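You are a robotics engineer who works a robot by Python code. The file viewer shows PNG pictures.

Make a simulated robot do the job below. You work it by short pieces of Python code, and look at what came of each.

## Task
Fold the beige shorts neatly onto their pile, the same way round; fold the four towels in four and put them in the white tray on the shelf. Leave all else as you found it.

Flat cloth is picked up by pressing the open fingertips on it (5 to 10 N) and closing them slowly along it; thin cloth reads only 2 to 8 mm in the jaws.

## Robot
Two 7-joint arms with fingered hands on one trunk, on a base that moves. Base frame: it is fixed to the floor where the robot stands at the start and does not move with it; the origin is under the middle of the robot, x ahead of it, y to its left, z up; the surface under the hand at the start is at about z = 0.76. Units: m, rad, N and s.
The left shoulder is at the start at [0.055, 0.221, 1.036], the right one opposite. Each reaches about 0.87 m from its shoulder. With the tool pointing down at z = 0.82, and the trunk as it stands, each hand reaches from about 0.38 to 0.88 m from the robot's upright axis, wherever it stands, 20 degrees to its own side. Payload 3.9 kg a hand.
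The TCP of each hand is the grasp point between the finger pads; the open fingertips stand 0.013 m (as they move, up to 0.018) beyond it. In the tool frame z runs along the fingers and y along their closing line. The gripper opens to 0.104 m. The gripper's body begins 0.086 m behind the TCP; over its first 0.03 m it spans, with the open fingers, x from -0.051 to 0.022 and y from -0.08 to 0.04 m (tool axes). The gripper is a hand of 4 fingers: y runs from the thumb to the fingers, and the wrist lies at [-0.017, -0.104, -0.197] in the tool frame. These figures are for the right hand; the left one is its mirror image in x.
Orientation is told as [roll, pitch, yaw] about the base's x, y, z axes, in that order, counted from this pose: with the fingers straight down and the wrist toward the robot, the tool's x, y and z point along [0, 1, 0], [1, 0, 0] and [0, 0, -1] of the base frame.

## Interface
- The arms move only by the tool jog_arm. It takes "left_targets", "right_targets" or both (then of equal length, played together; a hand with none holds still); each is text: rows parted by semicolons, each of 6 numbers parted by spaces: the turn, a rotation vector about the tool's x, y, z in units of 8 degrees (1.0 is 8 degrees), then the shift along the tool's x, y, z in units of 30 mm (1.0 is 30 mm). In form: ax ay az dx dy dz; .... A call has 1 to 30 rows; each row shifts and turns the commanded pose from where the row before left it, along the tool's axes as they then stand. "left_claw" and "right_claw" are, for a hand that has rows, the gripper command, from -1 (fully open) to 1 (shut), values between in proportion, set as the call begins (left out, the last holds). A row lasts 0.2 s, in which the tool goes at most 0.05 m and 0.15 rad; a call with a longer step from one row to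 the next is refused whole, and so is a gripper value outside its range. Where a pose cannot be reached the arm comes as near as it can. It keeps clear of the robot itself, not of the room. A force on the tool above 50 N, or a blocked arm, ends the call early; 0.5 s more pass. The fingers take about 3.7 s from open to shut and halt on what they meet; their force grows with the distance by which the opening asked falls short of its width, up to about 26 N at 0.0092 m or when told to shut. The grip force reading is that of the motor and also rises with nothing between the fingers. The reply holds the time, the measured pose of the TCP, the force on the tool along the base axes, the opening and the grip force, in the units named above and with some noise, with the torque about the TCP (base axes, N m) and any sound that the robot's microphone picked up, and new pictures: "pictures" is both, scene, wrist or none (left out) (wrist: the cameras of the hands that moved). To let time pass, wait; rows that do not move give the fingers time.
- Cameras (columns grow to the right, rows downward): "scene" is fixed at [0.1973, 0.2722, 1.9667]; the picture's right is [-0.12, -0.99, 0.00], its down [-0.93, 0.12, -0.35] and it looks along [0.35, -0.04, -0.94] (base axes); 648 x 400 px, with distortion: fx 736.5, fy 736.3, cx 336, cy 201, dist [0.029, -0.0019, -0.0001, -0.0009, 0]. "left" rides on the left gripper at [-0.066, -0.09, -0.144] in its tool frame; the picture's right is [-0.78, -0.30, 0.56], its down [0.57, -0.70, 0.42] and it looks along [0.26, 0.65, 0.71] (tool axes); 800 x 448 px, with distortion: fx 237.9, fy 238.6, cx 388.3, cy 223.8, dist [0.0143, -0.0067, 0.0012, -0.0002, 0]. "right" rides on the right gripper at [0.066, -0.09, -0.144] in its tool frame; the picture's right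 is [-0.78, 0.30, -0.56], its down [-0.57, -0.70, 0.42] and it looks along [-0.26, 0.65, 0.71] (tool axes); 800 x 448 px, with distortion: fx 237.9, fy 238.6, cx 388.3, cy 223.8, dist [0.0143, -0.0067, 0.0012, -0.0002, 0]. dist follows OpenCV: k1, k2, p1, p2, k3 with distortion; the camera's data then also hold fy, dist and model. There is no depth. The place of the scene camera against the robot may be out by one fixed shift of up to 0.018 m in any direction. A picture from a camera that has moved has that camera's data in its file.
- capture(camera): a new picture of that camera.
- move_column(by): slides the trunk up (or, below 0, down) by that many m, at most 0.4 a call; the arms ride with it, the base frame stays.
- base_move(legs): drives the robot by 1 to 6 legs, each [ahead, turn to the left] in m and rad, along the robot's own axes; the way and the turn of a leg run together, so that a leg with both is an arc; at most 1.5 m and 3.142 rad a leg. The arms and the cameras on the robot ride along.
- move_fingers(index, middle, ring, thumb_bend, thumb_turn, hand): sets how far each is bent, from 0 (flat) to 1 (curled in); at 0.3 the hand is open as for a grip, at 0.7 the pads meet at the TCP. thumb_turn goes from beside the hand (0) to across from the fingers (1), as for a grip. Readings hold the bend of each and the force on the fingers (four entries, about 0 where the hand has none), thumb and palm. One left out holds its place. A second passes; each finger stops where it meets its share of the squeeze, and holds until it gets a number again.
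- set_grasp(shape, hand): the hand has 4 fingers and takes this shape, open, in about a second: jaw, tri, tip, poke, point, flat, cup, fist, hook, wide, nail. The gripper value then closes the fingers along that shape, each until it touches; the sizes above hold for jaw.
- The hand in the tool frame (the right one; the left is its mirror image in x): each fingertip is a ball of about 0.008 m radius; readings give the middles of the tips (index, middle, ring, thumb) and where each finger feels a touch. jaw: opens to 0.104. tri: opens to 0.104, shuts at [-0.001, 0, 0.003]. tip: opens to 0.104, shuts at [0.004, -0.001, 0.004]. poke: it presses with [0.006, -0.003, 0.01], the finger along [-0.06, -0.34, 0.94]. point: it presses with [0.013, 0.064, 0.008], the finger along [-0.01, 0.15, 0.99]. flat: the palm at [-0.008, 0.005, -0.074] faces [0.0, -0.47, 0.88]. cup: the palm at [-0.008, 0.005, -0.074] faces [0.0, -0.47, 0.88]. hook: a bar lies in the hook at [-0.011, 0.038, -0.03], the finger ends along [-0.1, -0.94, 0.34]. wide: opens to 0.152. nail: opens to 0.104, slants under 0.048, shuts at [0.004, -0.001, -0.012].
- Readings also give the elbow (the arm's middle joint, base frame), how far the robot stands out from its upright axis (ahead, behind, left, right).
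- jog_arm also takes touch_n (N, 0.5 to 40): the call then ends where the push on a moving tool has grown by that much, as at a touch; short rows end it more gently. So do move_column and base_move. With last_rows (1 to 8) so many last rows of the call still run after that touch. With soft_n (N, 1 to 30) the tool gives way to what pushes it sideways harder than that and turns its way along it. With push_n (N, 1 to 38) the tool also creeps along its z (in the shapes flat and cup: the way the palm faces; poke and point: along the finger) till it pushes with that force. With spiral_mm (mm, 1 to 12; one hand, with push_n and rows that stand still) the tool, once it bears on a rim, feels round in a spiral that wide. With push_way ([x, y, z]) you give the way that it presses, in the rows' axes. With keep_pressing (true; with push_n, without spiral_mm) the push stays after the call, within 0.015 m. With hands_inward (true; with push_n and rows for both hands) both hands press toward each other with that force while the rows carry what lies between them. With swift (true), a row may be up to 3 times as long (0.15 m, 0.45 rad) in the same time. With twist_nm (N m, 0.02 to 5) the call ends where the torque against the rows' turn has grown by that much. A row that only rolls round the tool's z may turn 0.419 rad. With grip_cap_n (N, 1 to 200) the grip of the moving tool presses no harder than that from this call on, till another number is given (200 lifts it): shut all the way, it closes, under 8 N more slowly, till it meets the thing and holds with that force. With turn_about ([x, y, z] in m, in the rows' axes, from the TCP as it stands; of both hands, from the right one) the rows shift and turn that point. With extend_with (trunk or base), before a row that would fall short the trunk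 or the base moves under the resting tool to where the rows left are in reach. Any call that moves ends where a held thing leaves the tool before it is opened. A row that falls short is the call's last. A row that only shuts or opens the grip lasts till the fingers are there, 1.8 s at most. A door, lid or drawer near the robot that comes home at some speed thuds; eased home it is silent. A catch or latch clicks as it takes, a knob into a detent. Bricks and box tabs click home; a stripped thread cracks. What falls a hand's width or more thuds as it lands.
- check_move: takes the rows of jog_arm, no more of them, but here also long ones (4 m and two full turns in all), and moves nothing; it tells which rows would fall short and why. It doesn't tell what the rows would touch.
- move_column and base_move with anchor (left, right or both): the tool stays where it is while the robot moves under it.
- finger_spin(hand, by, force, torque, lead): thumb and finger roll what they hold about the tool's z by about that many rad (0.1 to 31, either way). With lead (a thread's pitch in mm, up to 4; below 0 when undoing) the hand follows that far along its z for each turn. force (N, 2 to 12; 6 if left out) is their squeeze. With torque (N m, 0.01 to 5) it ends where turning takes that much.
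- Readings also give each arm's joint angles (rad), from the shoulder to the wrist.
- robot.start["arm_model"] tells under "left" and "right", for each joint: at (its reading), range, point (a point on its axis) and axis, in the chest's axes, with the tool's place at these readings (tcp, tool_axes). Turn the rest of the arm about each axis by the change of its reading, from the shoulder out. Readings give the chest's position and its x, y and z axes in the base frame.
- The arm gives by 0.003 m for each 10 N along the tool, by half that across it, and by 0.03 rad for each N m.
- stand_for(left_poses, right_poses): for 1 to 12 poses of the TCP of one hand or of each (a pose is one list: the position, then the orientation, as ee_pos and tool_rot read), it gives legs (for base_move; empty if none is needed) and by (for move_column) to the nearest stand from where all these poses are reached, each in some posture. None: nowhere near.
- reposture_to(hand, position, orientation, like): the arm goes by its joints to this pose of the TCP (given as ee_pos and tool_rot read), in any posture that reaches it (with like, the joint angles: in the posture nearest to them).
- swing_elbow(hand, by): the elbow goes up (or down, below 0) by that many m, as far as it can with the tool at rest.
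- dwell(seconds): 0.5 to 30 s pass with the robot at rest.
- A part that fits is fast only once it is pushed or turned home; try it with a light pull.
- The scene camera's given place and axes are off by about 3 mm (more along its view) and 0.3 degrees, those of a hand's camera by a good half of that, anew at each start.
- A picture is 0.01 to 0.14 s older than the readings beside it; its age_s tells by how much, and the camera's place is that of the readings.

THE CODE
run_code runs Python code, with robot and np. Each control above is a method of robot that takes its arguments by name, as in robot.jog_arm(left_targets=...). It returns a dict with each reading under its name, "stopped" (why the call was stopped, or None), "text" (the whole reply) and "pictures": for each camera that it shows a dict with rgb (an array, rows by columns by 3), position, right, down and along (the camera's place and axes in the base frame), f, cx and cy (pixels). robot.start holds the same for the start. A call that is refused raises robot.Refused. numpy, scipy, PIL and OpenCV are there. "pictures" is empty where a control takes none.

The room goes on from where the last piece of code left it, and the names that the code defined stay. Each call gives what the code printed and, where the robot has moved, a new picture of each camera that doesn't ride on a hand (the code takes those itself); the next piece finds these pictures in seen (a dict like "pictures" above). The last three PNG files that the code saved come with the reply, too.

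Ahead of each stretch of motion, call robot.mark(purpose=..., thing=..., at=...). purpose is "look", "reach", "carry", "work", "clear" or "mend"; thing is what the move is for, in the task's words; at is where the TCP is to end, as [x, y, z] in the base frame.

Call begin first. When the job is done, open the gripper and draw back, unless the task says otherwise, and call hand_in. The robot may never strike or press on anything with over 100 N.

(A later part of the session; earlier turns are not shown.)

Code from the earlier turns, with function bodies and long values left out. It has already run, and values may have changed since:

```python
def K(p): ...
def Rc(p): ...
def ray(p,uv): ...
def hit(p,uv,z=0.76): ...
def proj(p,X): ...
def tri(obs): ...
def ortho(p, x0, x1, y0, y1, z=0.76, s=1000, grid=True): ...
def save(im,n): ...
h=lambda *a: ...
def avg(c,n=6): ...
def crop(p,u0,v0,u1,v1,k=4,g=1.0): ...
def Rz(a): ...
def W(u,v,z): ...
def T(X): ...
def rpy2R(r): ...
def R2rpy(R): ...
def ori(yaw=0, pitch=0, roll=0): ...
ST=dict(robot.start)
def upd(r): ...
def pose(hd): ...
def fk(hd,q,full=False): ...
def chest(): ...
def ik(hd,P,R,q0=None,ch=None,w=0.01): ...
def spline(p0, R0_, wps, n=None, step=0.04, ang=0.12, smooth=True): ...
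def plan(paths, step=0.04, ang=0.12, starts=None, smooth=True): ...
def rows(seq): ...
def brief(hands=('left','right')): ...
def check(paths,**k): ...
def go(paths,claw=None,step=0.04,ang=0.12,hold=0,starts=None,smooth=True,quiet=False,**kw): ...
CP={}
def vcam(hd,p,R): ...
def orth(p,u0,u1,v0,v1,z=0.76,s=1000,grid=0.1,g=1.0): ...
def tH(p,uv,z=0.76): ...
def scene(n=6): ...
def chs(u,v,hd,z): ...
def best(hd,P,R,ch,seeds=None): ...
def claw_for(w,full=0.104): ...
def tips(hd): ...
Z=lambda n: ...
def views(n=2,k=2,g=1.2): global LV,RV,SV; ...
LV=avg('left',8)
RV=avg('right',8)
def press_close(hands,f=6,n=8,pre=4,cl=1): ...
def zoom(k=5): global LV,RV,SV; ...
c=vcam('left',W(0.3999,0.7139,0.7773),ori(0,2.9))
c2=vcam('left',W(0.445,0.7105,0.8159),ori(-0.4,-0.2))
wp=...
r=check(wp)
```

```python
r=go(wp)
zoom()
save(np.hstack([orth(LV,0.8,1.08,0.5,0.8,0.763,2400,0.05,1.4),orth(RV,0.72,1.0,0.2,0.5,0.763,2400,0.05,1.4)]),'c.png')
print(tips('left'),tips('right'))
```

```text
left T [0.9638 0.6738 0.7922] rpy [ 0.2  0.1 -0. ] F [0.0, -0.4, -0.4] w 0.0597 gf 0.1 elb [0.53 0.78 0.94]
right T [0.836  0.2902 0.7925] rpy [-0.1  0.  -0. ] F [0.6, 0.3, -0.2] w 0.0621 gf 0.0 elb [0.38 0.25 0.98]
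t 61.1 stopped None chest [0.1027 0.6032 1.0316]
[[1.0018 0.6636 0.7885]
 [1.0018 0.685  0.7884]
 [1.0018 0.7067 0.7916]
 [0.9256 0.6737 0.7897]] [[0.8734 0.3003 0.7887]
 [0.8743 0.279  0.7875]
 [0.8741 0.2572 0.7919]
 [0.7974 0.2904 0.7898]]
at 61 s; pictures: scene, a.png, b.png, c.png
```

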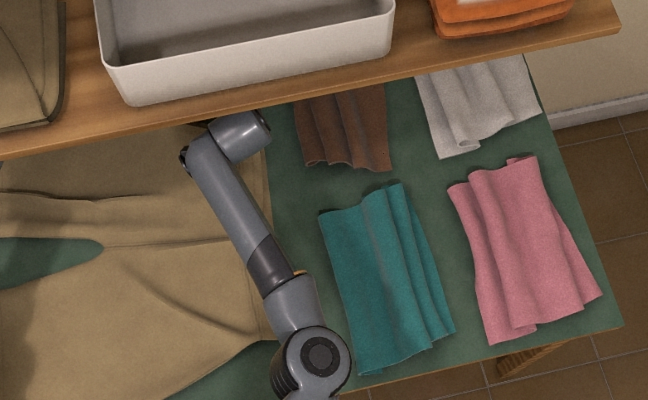

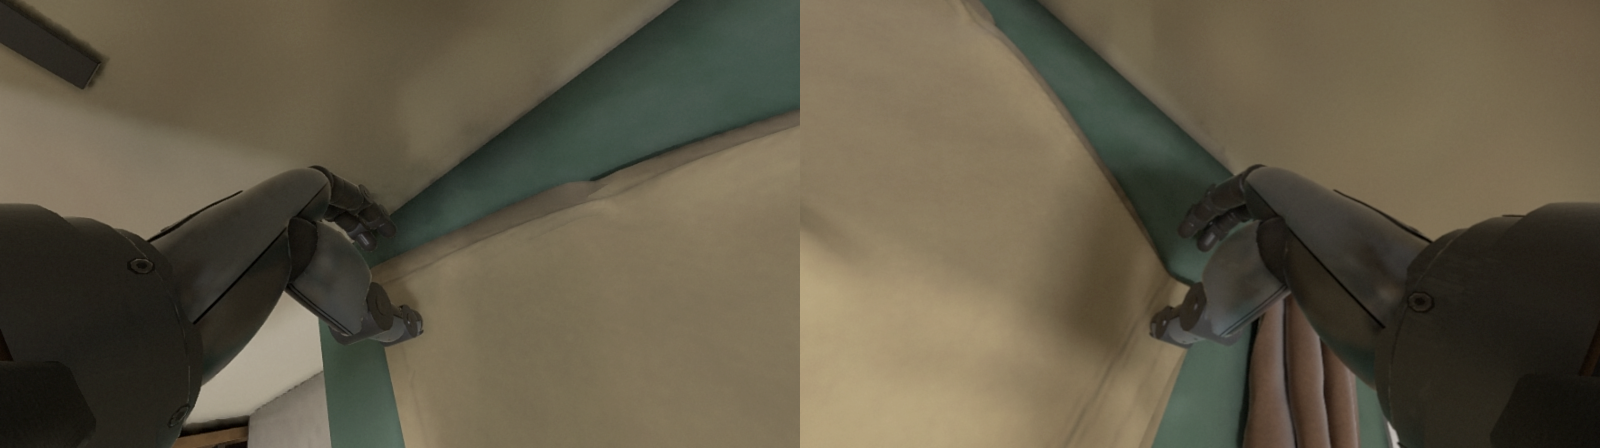

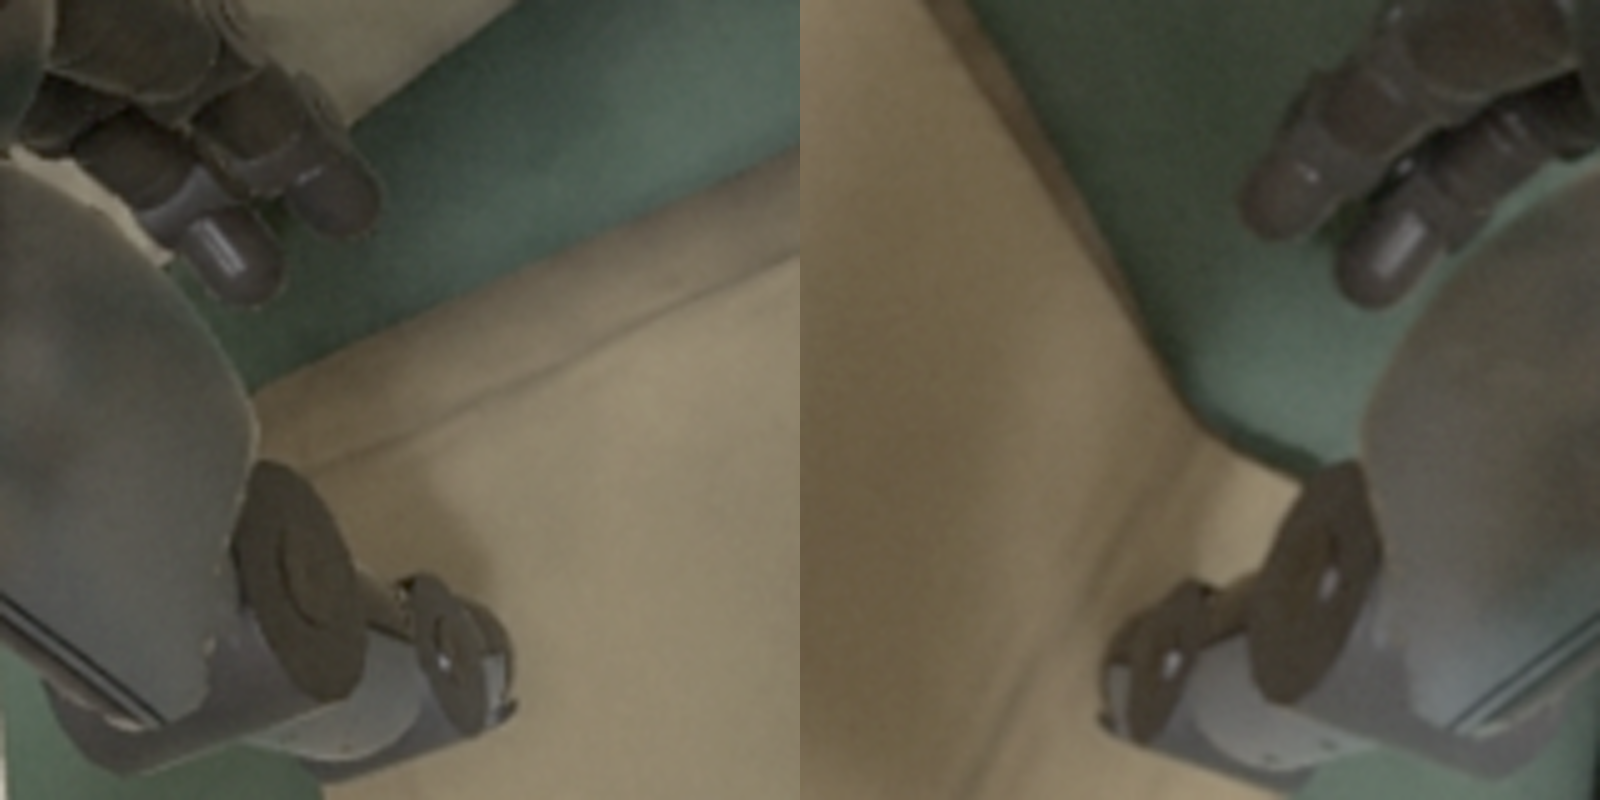

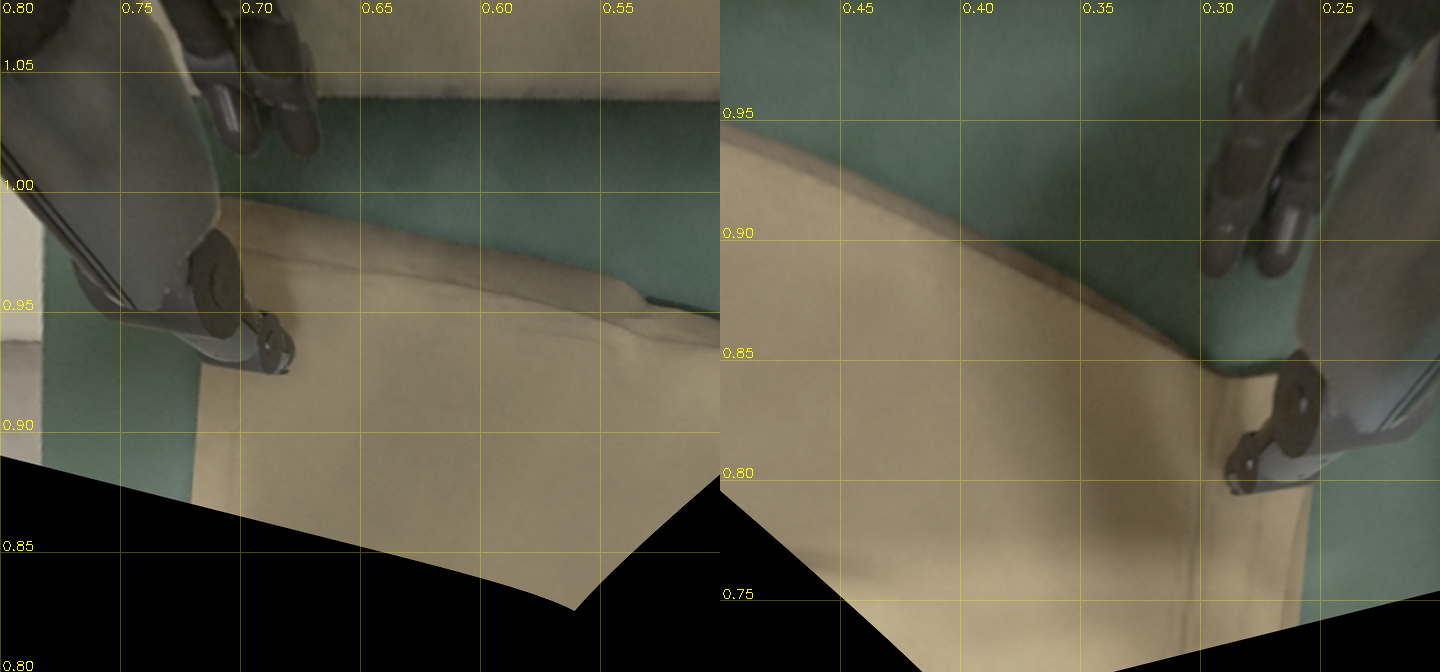

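```python
robot.mark(purpose='reach',thing='beige shorts',at=W(0.970,0.678,0.771).tolist())
r=go({'left':[(W(0.971,0.678,0.777),ori(0,-1.5))],'right':[(W(0.828,0.288,0.777),ori(0,-1.5))]},step=0.012)
r=press_close(['left','right'],n=6)
zoom()
```

```text
left T [0.9716 0.6776 0.7766] rpy [-0.1  1.3 -0.1] F [-0.2, 0.2, -0.3] w 0.0597 gf 0.1 elb [0.53 0.77 0.95]
right T [0.8279 0.2878 0.7764] rpy [ 0.2  1.3 -0. ] F [0.0, 0.1, -0.5] w 0.0621 gf 0.0 elb [0.38 0.25 0.97]
t 62.2 stopped None chest [0.1029 0.6033 1.0316]
left T [0.9707 0.6783 0.7692] rpy [-0.1  1.2 -0. ] F [-0.7, 0.1, 2.5] w 0.0597 gf 0.0 elb [0.53 0.77 0.95]
right T [0.827  0.2877 0.7704] rpy [ 0.1  1.2 -0. ] F [0.8, 0.3, 4.8] w 0.0589 gf 0.0 elb [0.38 0.25 0.97]
t 63.5 stopped None chest [0.1019 0.6039 1.0316]
left T [0.9689 0.6776 0.7693] rpy [-0.2  1.2 -0.2] F [-2.5, -1.4, 6.4] w 0.0 gf 25.8 elb [0.53 0.77 0.95]
right T [0.8265 0.2886 0.7709] rpy [ 0.1  1.4 -0. ] F [-0.9, -0.1, 5.8] w 0.0 gf 26.0 elb [0.38 0.25 0.97]
t 67.7 stopped None chest [0.1004 0.6036 1.0316]
left [[0.966, 0.672, 0.766], [0.968, 0.689, 0.765], [0.97, 0.707, 0.77], [0.951, 0.679, 0.768]]
right [[0.825, 0.295, 0.768], [0.827, 0.278, 0.767], [0.828, 0.26, 0.77], [0.808, 0.289, 0.769]]
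at 68 s; pictures: scene, a.png, b.png
```

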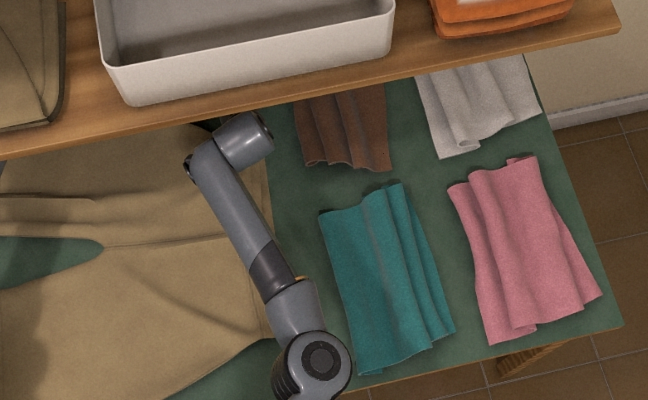

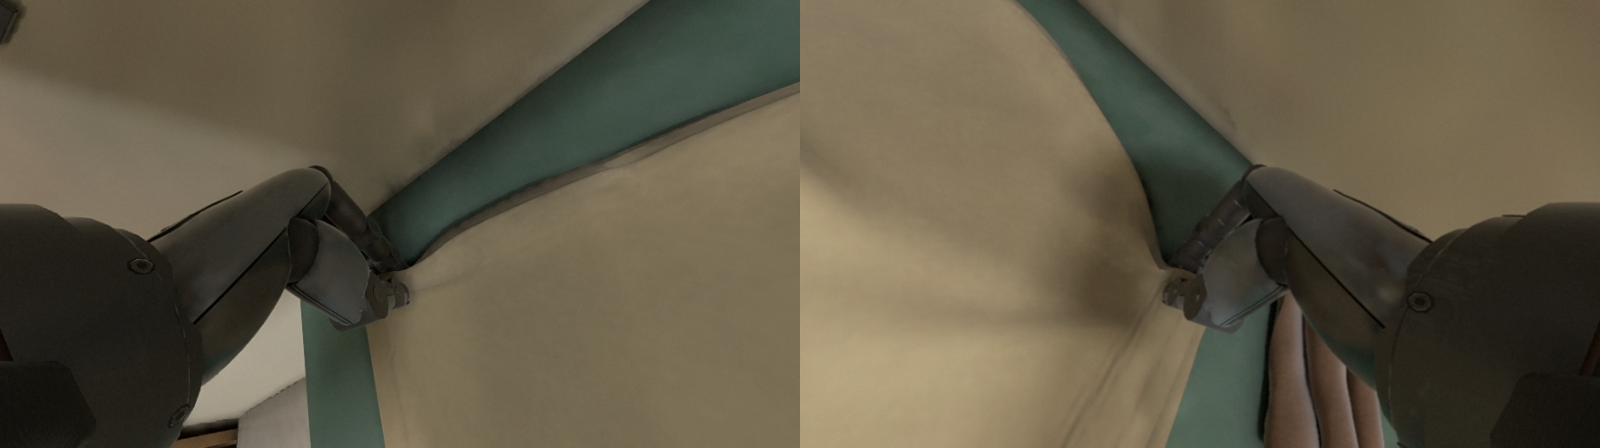

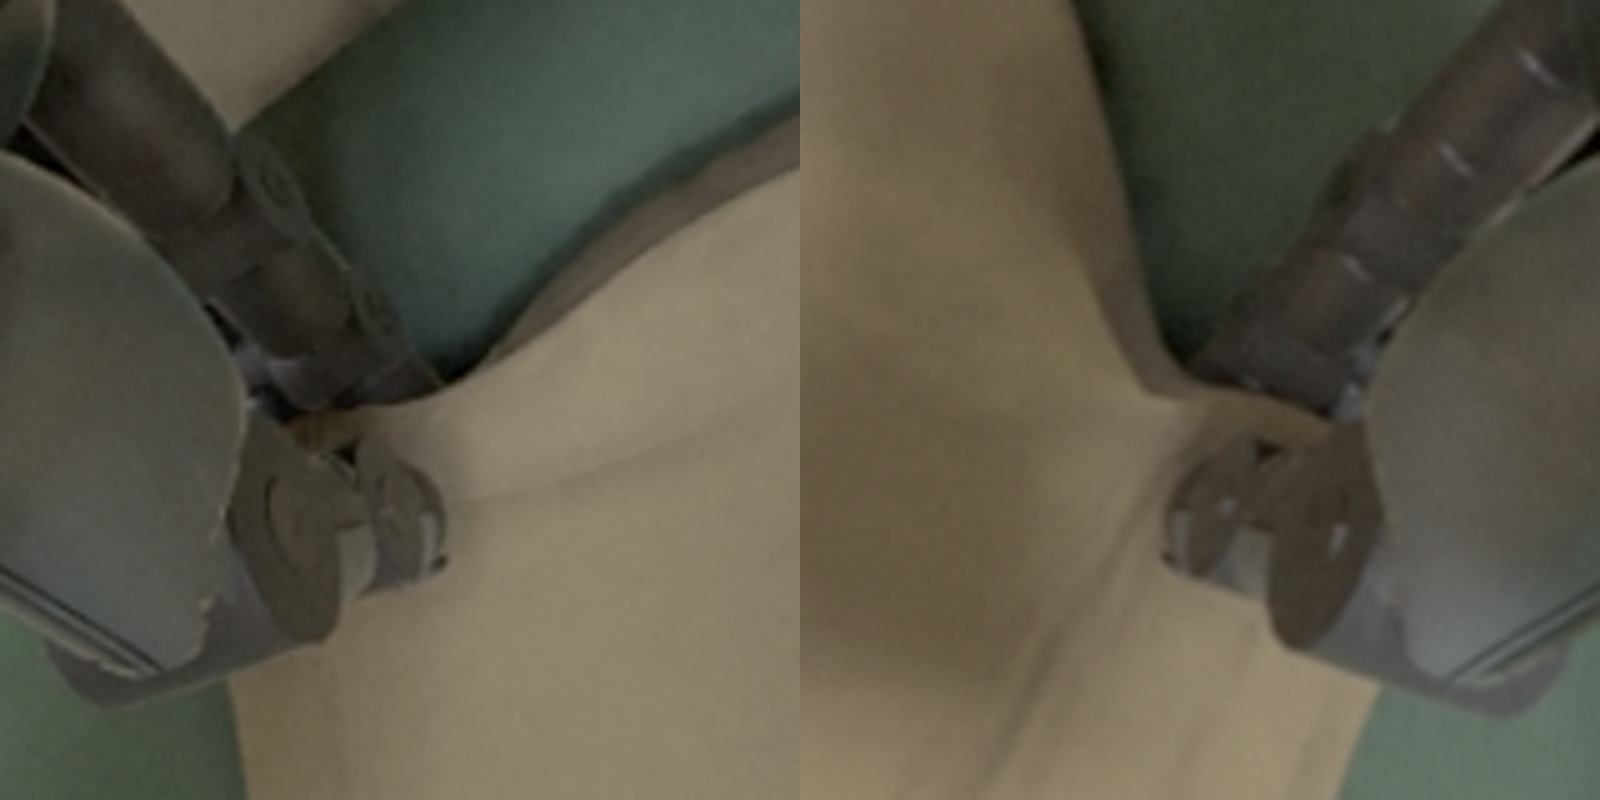

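```python
wp={'left':[(W(0.955,0.679,0.805),ori(0,8)),(W(0.90,0.683,0.88),ori(0,35)),(W(0.815,0.688,0.935),ori(0,48))],
    'right':[(W(0.82,0.289,0.795),ori(0,6)),(W(0.79,0.292,0.84),ori(0,25)),(W(0.745,0.297,0.88),ori(0,35))]}
r=check(wp,step=0.025,ang=0.08)
if 'every row' in r['text']:
    robot.mark(purpose='work',thing='beige shorts',at=W(0.815,0.688,0.935).tolist())
    r=go(wp,step=0.025,ang=0.08)
    zoom()
```

```text
12 rows: every row is in reach
left fingertips at the last pose, as now bent (base frame): [[0.739, 0.766, 0.927], [0.739, 0.783, 0.928], [0.735, 0.801, 0.93], [0.728, 0.772, 0.916]]
right fingertips at the last pose, as now bent (base frame): [[0.709, 0.382, 0.872], [0.713, 0.364, 0.872], [0.715, 0.346, 0.875], [0.696, 0.373, 0.863]]
left T [0.8165 0.6886 0.9305] rpy [  0.1 -47.8   0.1] F [0.3, -0.1, -0.8] w 0.0 gf 26.0 elb [0.39 0.92 0.82]
right T [0.7464 0.2969 0.8753] rpy [  0.3 -34.9   0.1] F [-0.3, 1.0, -0.9] w 0.0 gf 26.1 elb [0.24 0.15 0.89]
t 70.5 stopped None chest [0.1027 0.6033 1.0307]
at 72 s; pictures: scene, a.png, b.png
```

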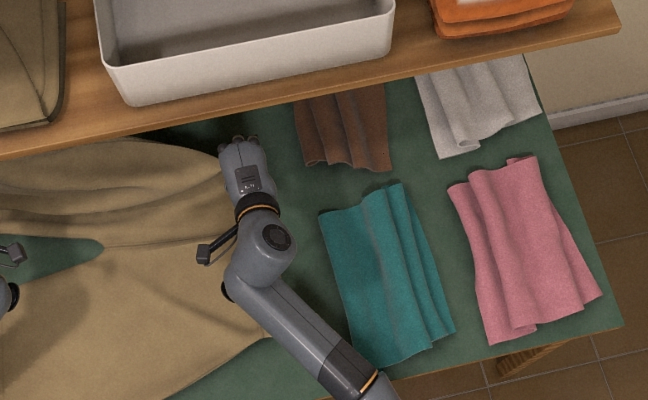

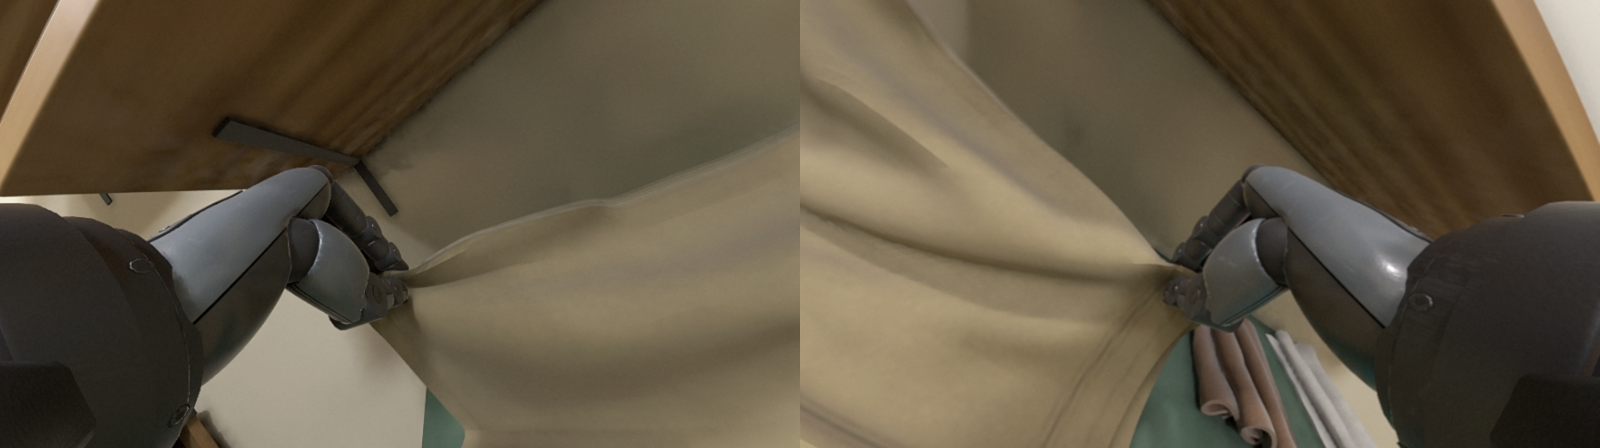

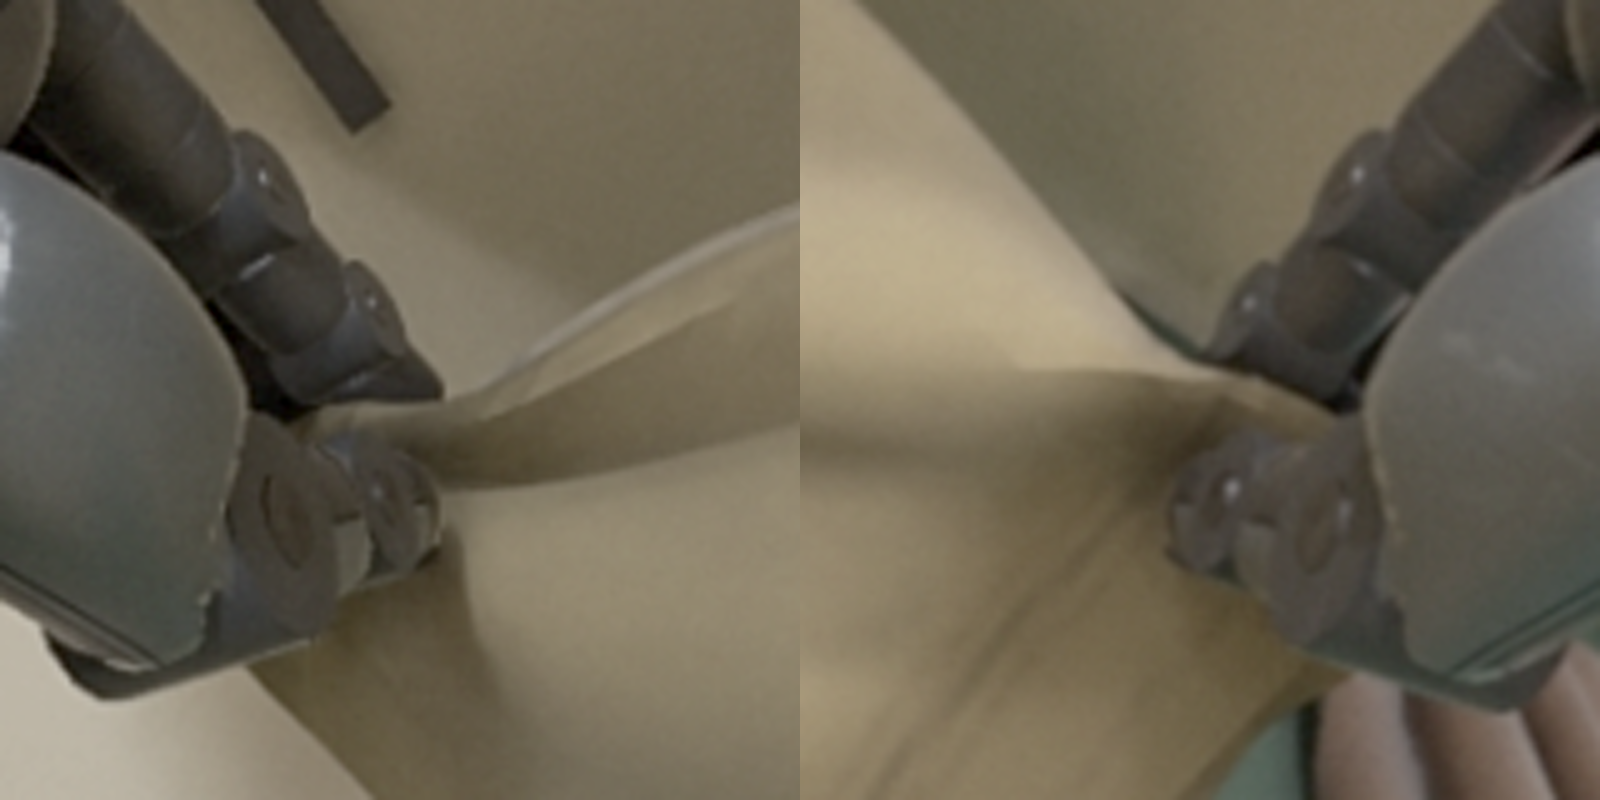

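```python
robot.mark(purpose='work',thing='beige shorts',at=W(0.397,0.716,0.787).tolist())
r=upd(robot.base_move(legs=[[-0.19,0.0]],anchor='both'));brief();print(ST['robot x, y, heading'])
wp={'left':[(W(0.70,0.698,1.00),ori(0,48)),(W(0.56,0.708,0.965),ori(0,40)),(W(0.45,0.714,0.865),ori(0,28)),(W(0.405,0.716,0.80),ori(0,22))],
    'right':[(W(0.665,0.303,0.915),ori(0,40)),(W(0.575,0.311,0.89),ori(0,36)),(W(0.515,0.316,0.83),ori(0,28)),(W(0.49,0.318,0.797),ori(0,22))]}
r=check(wp,step=0.03,ang=0.08)
q=ST['left_joint angles']
for p,R in wp['left']:
    q,e,ea,pts=ik('left',p,R,q);print(q.round(2),round(e,3),T(pts[3]).round(2),T(pts[5]).round(2))
```

```text
left T [0.8198 0.687  0.9295] rpy [ -0.1 -47.8   0.2] F [0.1, 0.1, -1.0] w 0.0 gf 26.4 elb [0.32 0.87 0.88]
right T [0.7479 0.295  0.8749] rpy [  0.1 -34.9  -0.2] F [-0.6, 0.8, -0.9] w 0.0 gf 26.2 elb [0.2  0.31 0.98]
t 76.1 stopped None chest [-0.0765  0.6611  1.0316]
[-0.1486, 0.6485, -0.203]
18 rows: every row is in reach
left fingertips at the last pose, as now bent (base frame): [[0.325, 0.748, 0.797], [0.323, 0.766, 0.797], [0.321, 0.784, 0.801], [0.31, 0.756, 0.793]]
right fingertips at the last pose, as now bent (base frame): [[0.451, 0.376, 0.794], [0.456, 0.358, 0.794], [0.456, 0.34, 0.797], [0.437, 0.367, 0.789]]
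[ 0.62  0.6  -0.34  1.78 -0.3  -1.1   0.94] 0.0 [0.29 0.92 0.86] [0.48 0.71 1.05]
[ 0.37  0.59 -0.36  2.27 -0.3  -1.45  0.87] 0.0 [0.23 0.95 0.81] [0.35 0.72 1.05]
[-0.    0.37 -0.49  2.48 -0.52 -1.52  0.77] 0.0 [0.11 0.93 0.76] [0.27 0.73 0.99]
[-0.29  0.18 -0.56  2.48 -0.68 -1.36  0.67] 0.0 [0.01 0.9  0.75] [0.23 0.73 0.94]
at 76 s; pictures: scene
```

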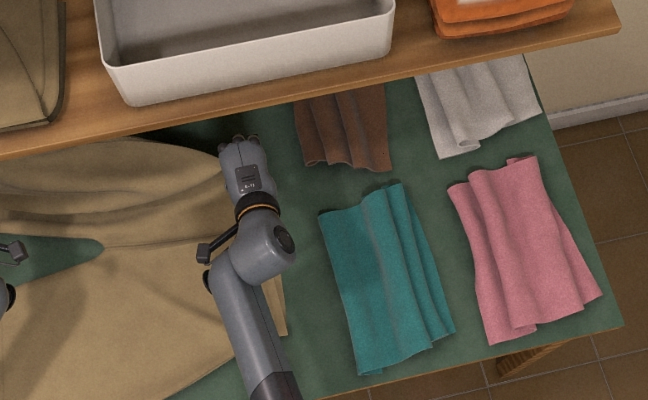

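```python
SV=scene(3);print('near waist corner',tH(SV,(287,335),0.763),'band',tH(SV,(265,340),0.763))
wp={'left':[(W(0.70,0.698,1.00),ori(0,46)),(W(0.56,0.708,0.965),ori(0,32)),(W(0.455,0.714,0.87),ori(0,18)),(W(0.415,0.716,0.815),ori(0,12))],
    'right':[(W(0.665,0.303,0.915),ori(0,38)),(W(0.575,0.311,0.89),ori(0,30)),(W(0.52,0.316,0.84),ori(0,20)),(W(0.497,0.318,0.808),ori(0,15))]}
r=go(wp,step=0.03,ang=0.08)
views(3)
save(orth(SV,0.33,0.85,0.15,0.75,0.765,1800,0.05,1.2),'c.png')
```

```text
near waist corner [0.4724 0.2816 0.763 ] band [0.4728 0.3181 0.763 ]
left T [0.4148 0.7158 0.8151] rpy [ -0.  -12.1  -0. ] F [0.6, -0.2, -0.6] w 0.0 gf 25.7 elb [0.12 0.95 0.76]
right T [0.4968 0.3176 0.8077] rpy [  0.1 -15.   -0.1] F [-0.1, 0.3, -0.1] w 0.0 gf 26.0 elb [0.02 0.17 0.93]
t 80.8 stopped None chest [-0.0768  0.6611  1.032 ]
at 81 s; pictures: scene, a.png, b.png, c.png
```

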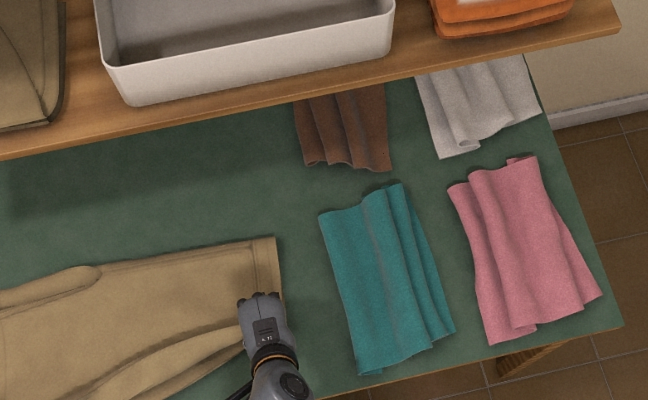

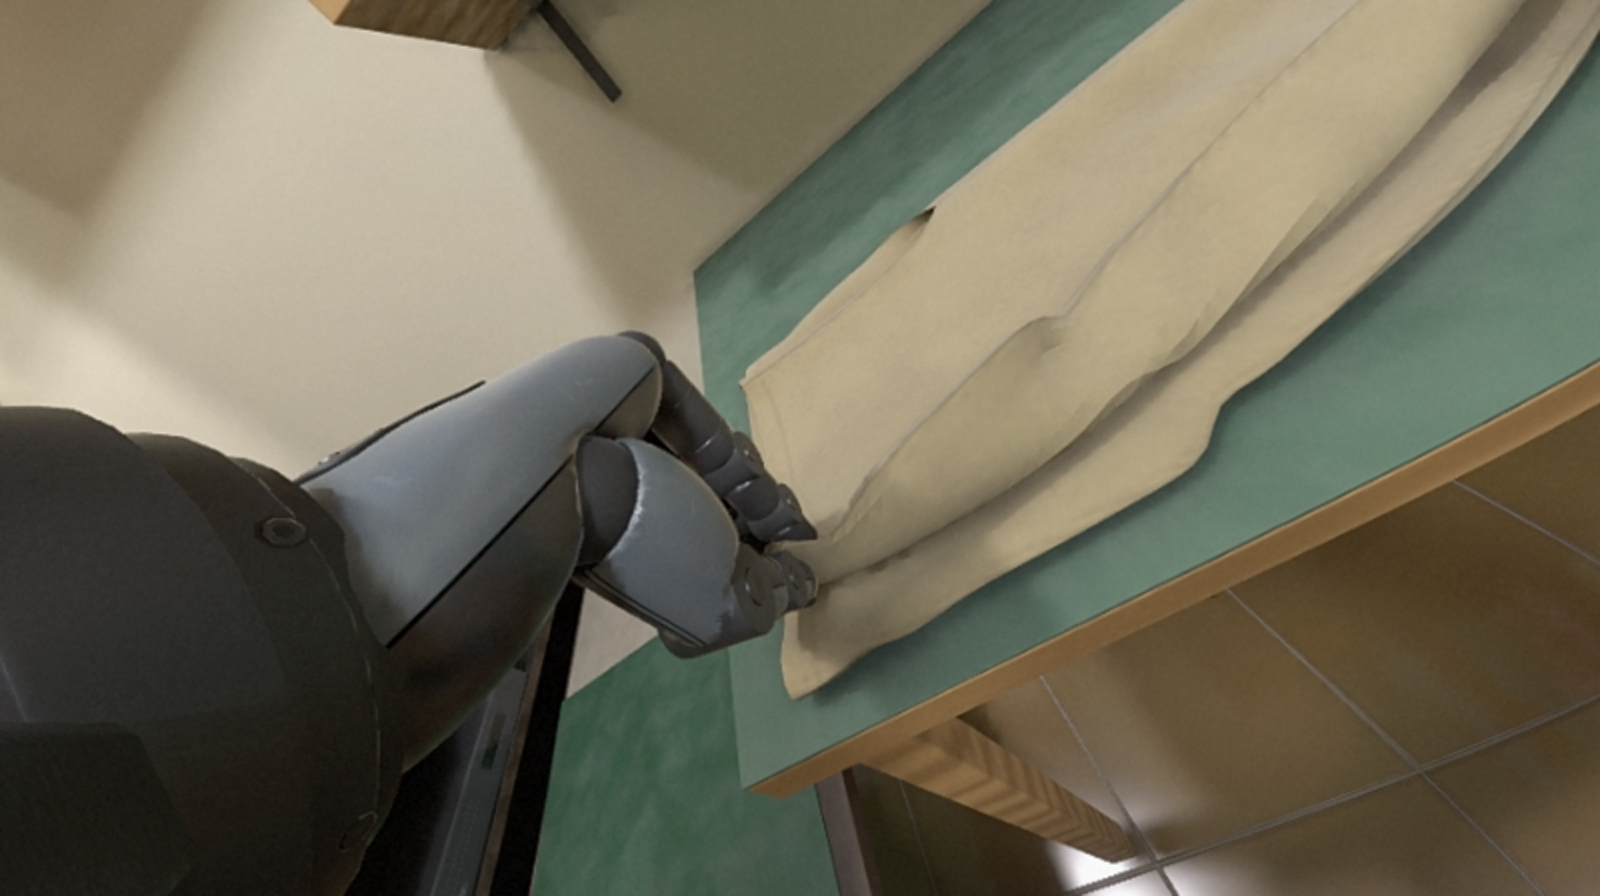

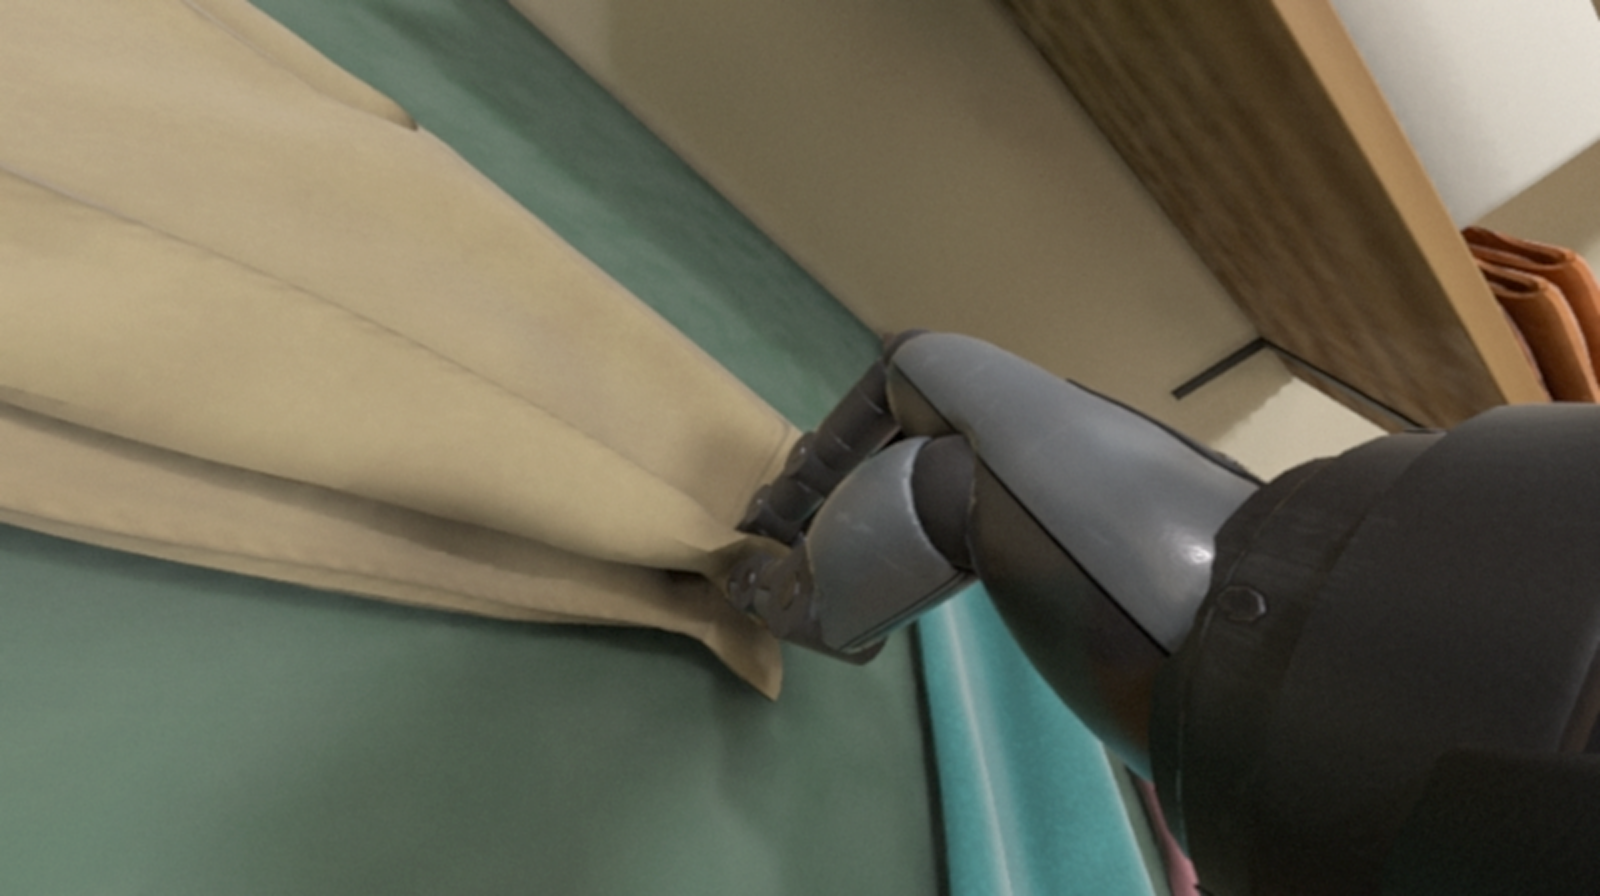

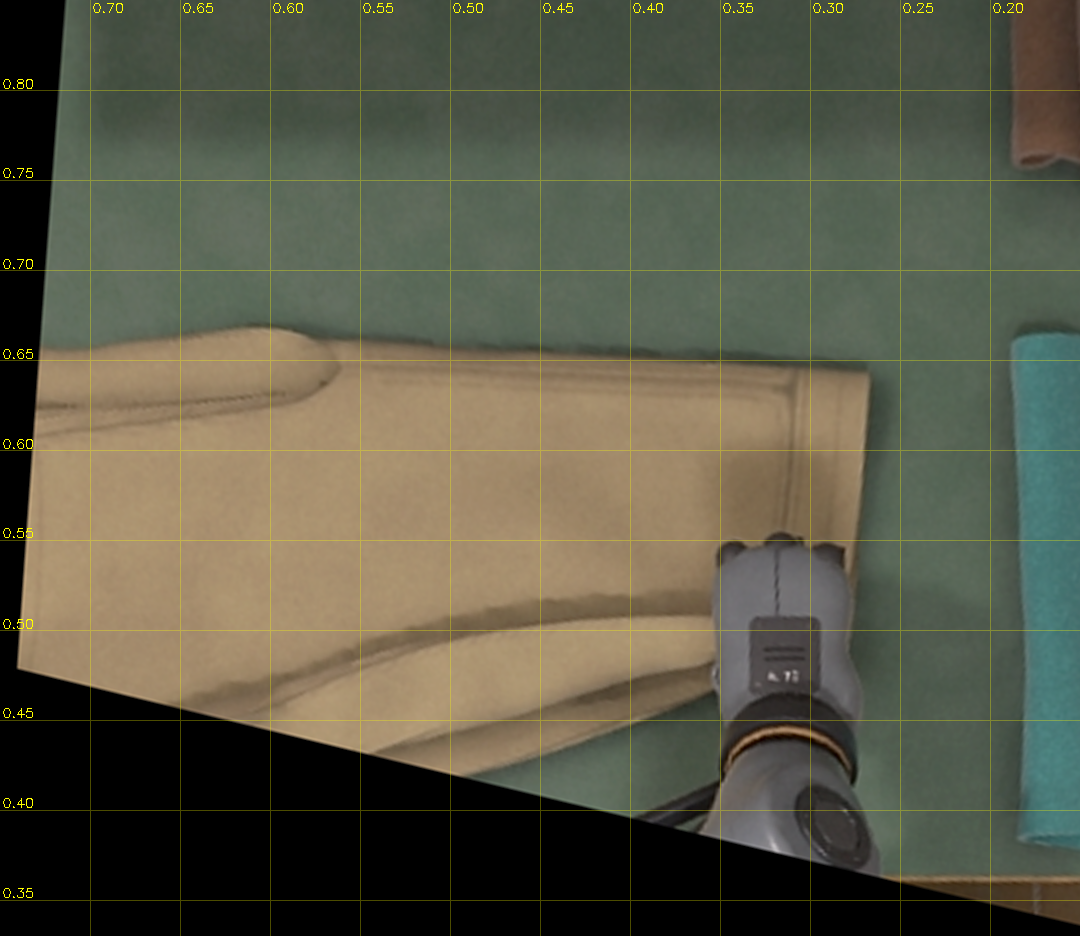

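```python
LV=avg('left',8);RV=avg('right',8);SV=scene(8)
save(crop(LV,340,60,640,360,4,1.0),'a.png')
save(crop(SV,0,220,300,400,5,1.0),'b.png')
save(np.hstack([orth(LV,0.33,0.72,0.45,0.82,0.765,1900,0.05,1.0),orth(RV,0.33,0.72,0.25,0.68,0.765,1900,0.05,1.0)]),'c.png')
```

```text
at 81 s; pictures: a.png, b.png, c.png
```

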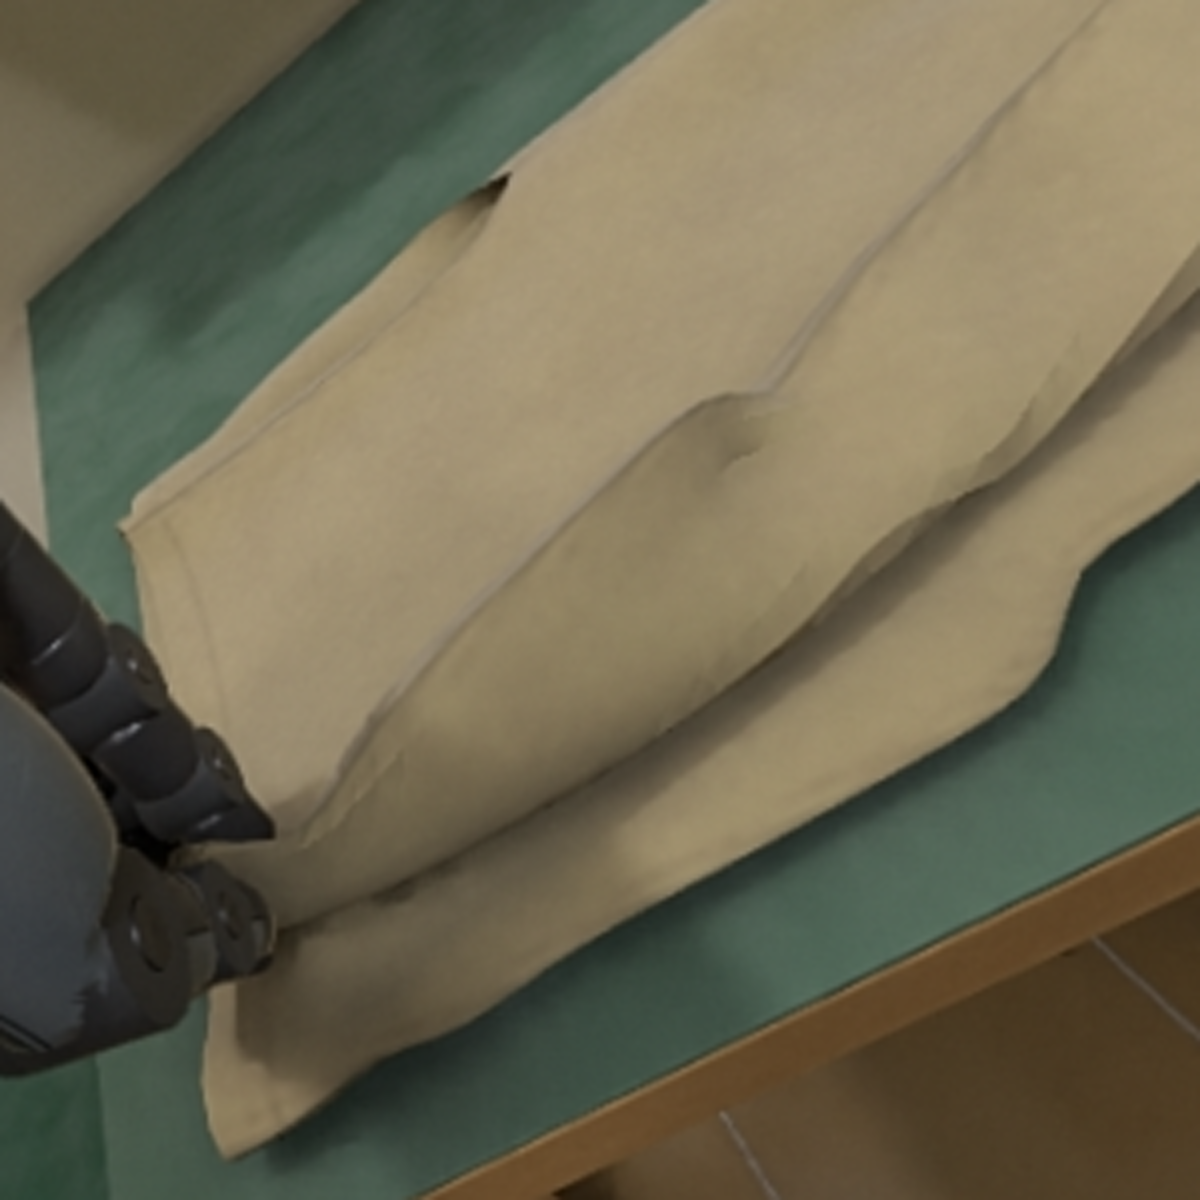

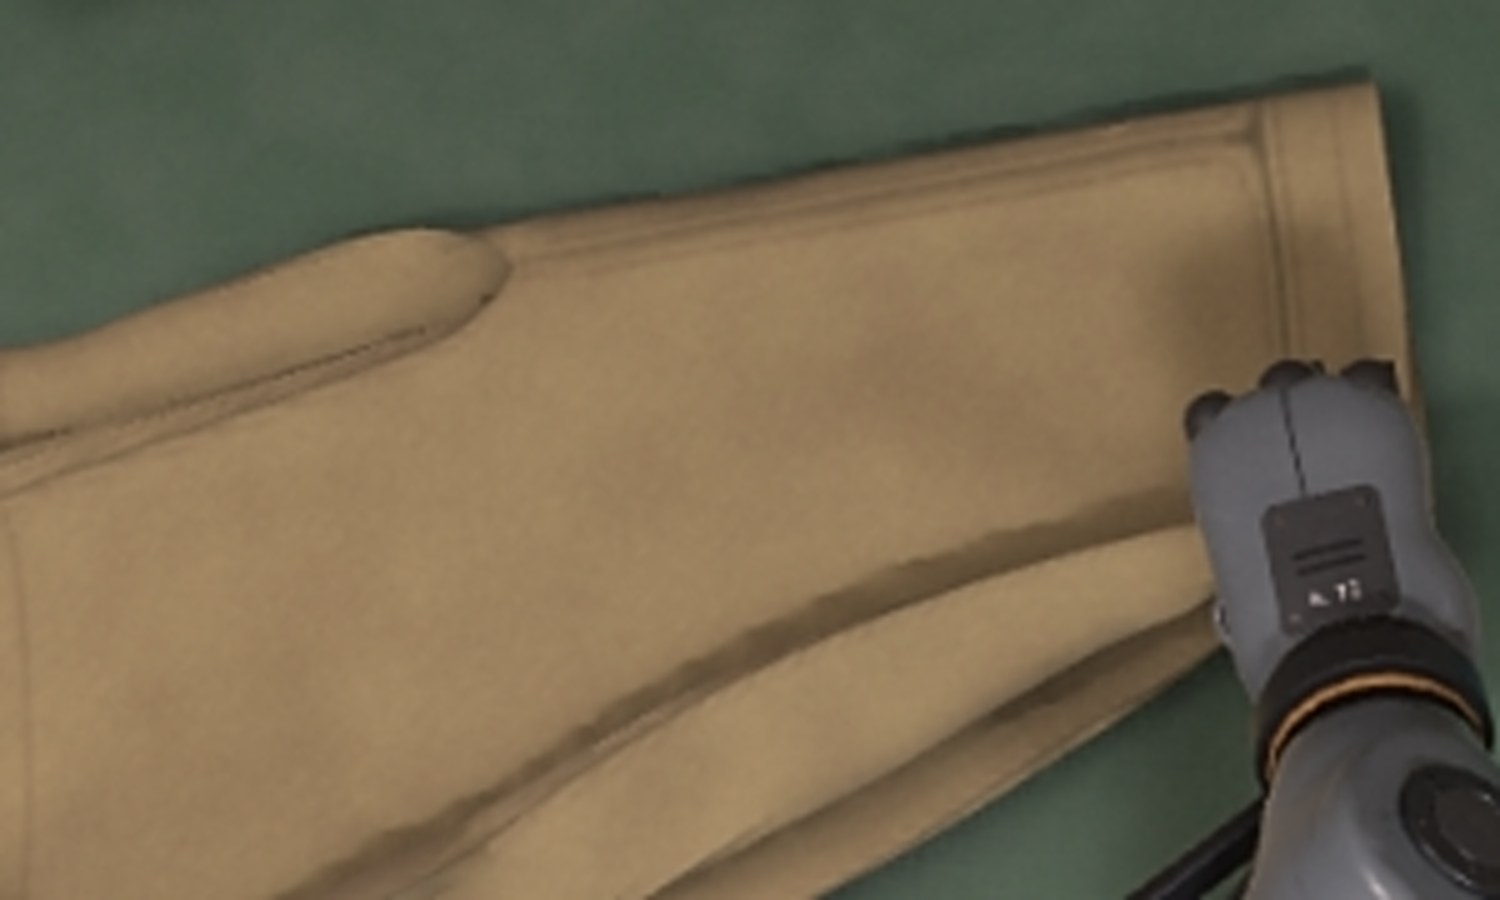

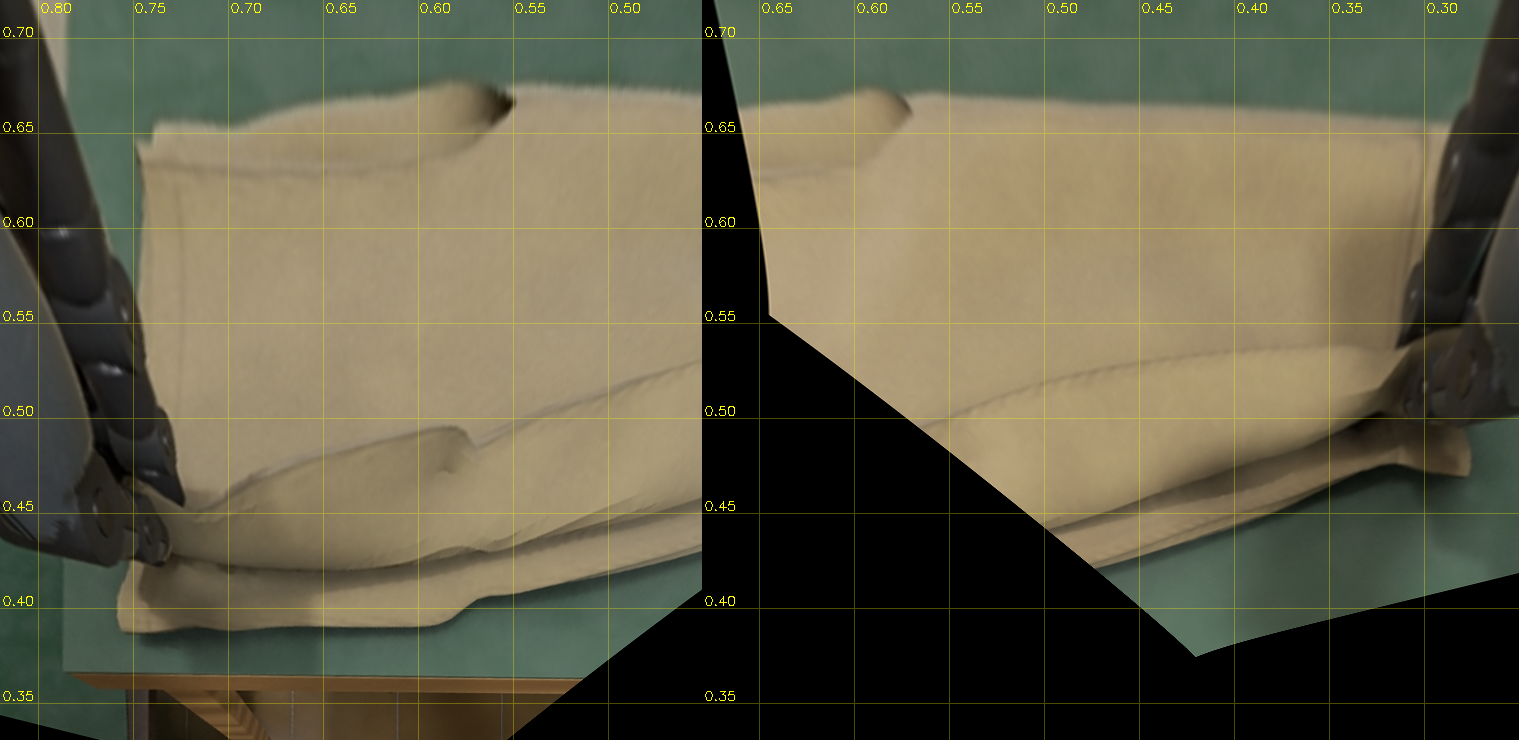

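```python
wp={'left':[(W(0.50,0.712,0.93),ori(0,32)),(W(0.62,0.705,0.995),ori(0,52)),(W(0.70,0.70,1.005),ori(0,62)),(W(0.60,0.706,0.955),ori(0,70)),(W(0.52,0.71,0.875),ori(0,70))],
    'right':[(W(0.555,0.317,0.875),ori(0,32)),(W(0.63,0.315,0.905),ori(0,50)),(W(0.685,0.313,0.908),ori(0,60)),(W(0.625,0.318,0.885),ori(0,66)),(W(0.585,0.322,0.855),ori(0,62))]}
r=check(wp,step=0.035,ang=0.1)
for hd in wp:
    q=ST[hd+'_joint angles']
    for p,R in wp[hd]:
        q,e,ea,pts=ik(hd,p,R,q);print(hd,q.round(2),round(e,3),T(pts[3]).round(2),T(pts[5]).round(2),'cam',T(p+R@CP[hd]).round(2))
```

```text
17 rows: every row is in reach
left fingertips at the last pose, as now bent (base frame): [[0.443, 0.755, 0.874], [0.442, 0.773, 0.873], [0.436, 0.791, 0.876], [0.436, 0.763, 0.86]]
right fingertips at the last pose, as now bent (base frame): [[0.547, 0.391, 0.853], [0.551, 0.373, 0.855], [0.551, 0.355, 0.856], [0.54, 0.383, 0.84]]
left [ 0.26  0.5  -0.39  2.42 -0.32 -1.61  0.8 ] 0.0 [0.2  0.94 0.79] [0.31 0.73 1.04] cam [0.35 0.65 1.  ]
left [ 0.41  0.57 -0.33  2.07 -0.46 -1.17  0.94] 0.0 [0.24 0.94 0.82] [0.4  0.72 1.03] cam [0.45 0.64 1.01]
left [ 0.52  0.57 -0.33  1.73 -0.67 -0.87  1.17] 0.0 [0.26 0.92 0.83] [0.48 0.72 1.01] cam [0.53 0.63 0.99]
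left [ 0.18  0.6  -0.39  1.98 -1.08 -0.88  1.46] 0.0 [0.18 0.97 0.8 ] [0.38 0.72 0.92] cam [0.43 0.64 0.92]
left [-0.07  0.66 -0.51  2.06 -1.37 -0.98  1.71] 0.0 [0.11 1.01 0.79] [0.3  0.73 0.84] cam [0.35 0.64 0.84]
right [ 0.69  0.91 -0.73  1.84  0.32 -0.73  0.88] 0.0 [0.04 0.19 0.91] [0.36 0.3  0.99] cam [0.4  0.38 0.95]
right [ 0.66  0.56 -0.55  1.51 -0.08 -0.41  0.88] 0.0 [0.08 0.25 0.85] [0.41 0.3  0.95] cam [0.46 0.38 0.93]
right [ 0.72  0.21 -0.27  1.15 -0.27 -0.1   0.67] 0.0 [0.13 0.34 0.84] [0.46 0.3  0.92] cam [0.52 0.38 0.9 ]
right [ 0.47  0.13 -0.19  1.38 -0.37  0.01  0.6 ] 0.0 [0.07 0.36 0.79] [0.4  0.3  0.87] cam [0.46 0.38 0.86]
right [ 0.33  0.21 -0.26  1.54 -0.36 -0.08  0.64] 0.0 [0.03 0.35 0.77] [0.36 0.31 0.86] cam [0.42 0.39 0.84]
at 81 s; pictures: scene
```

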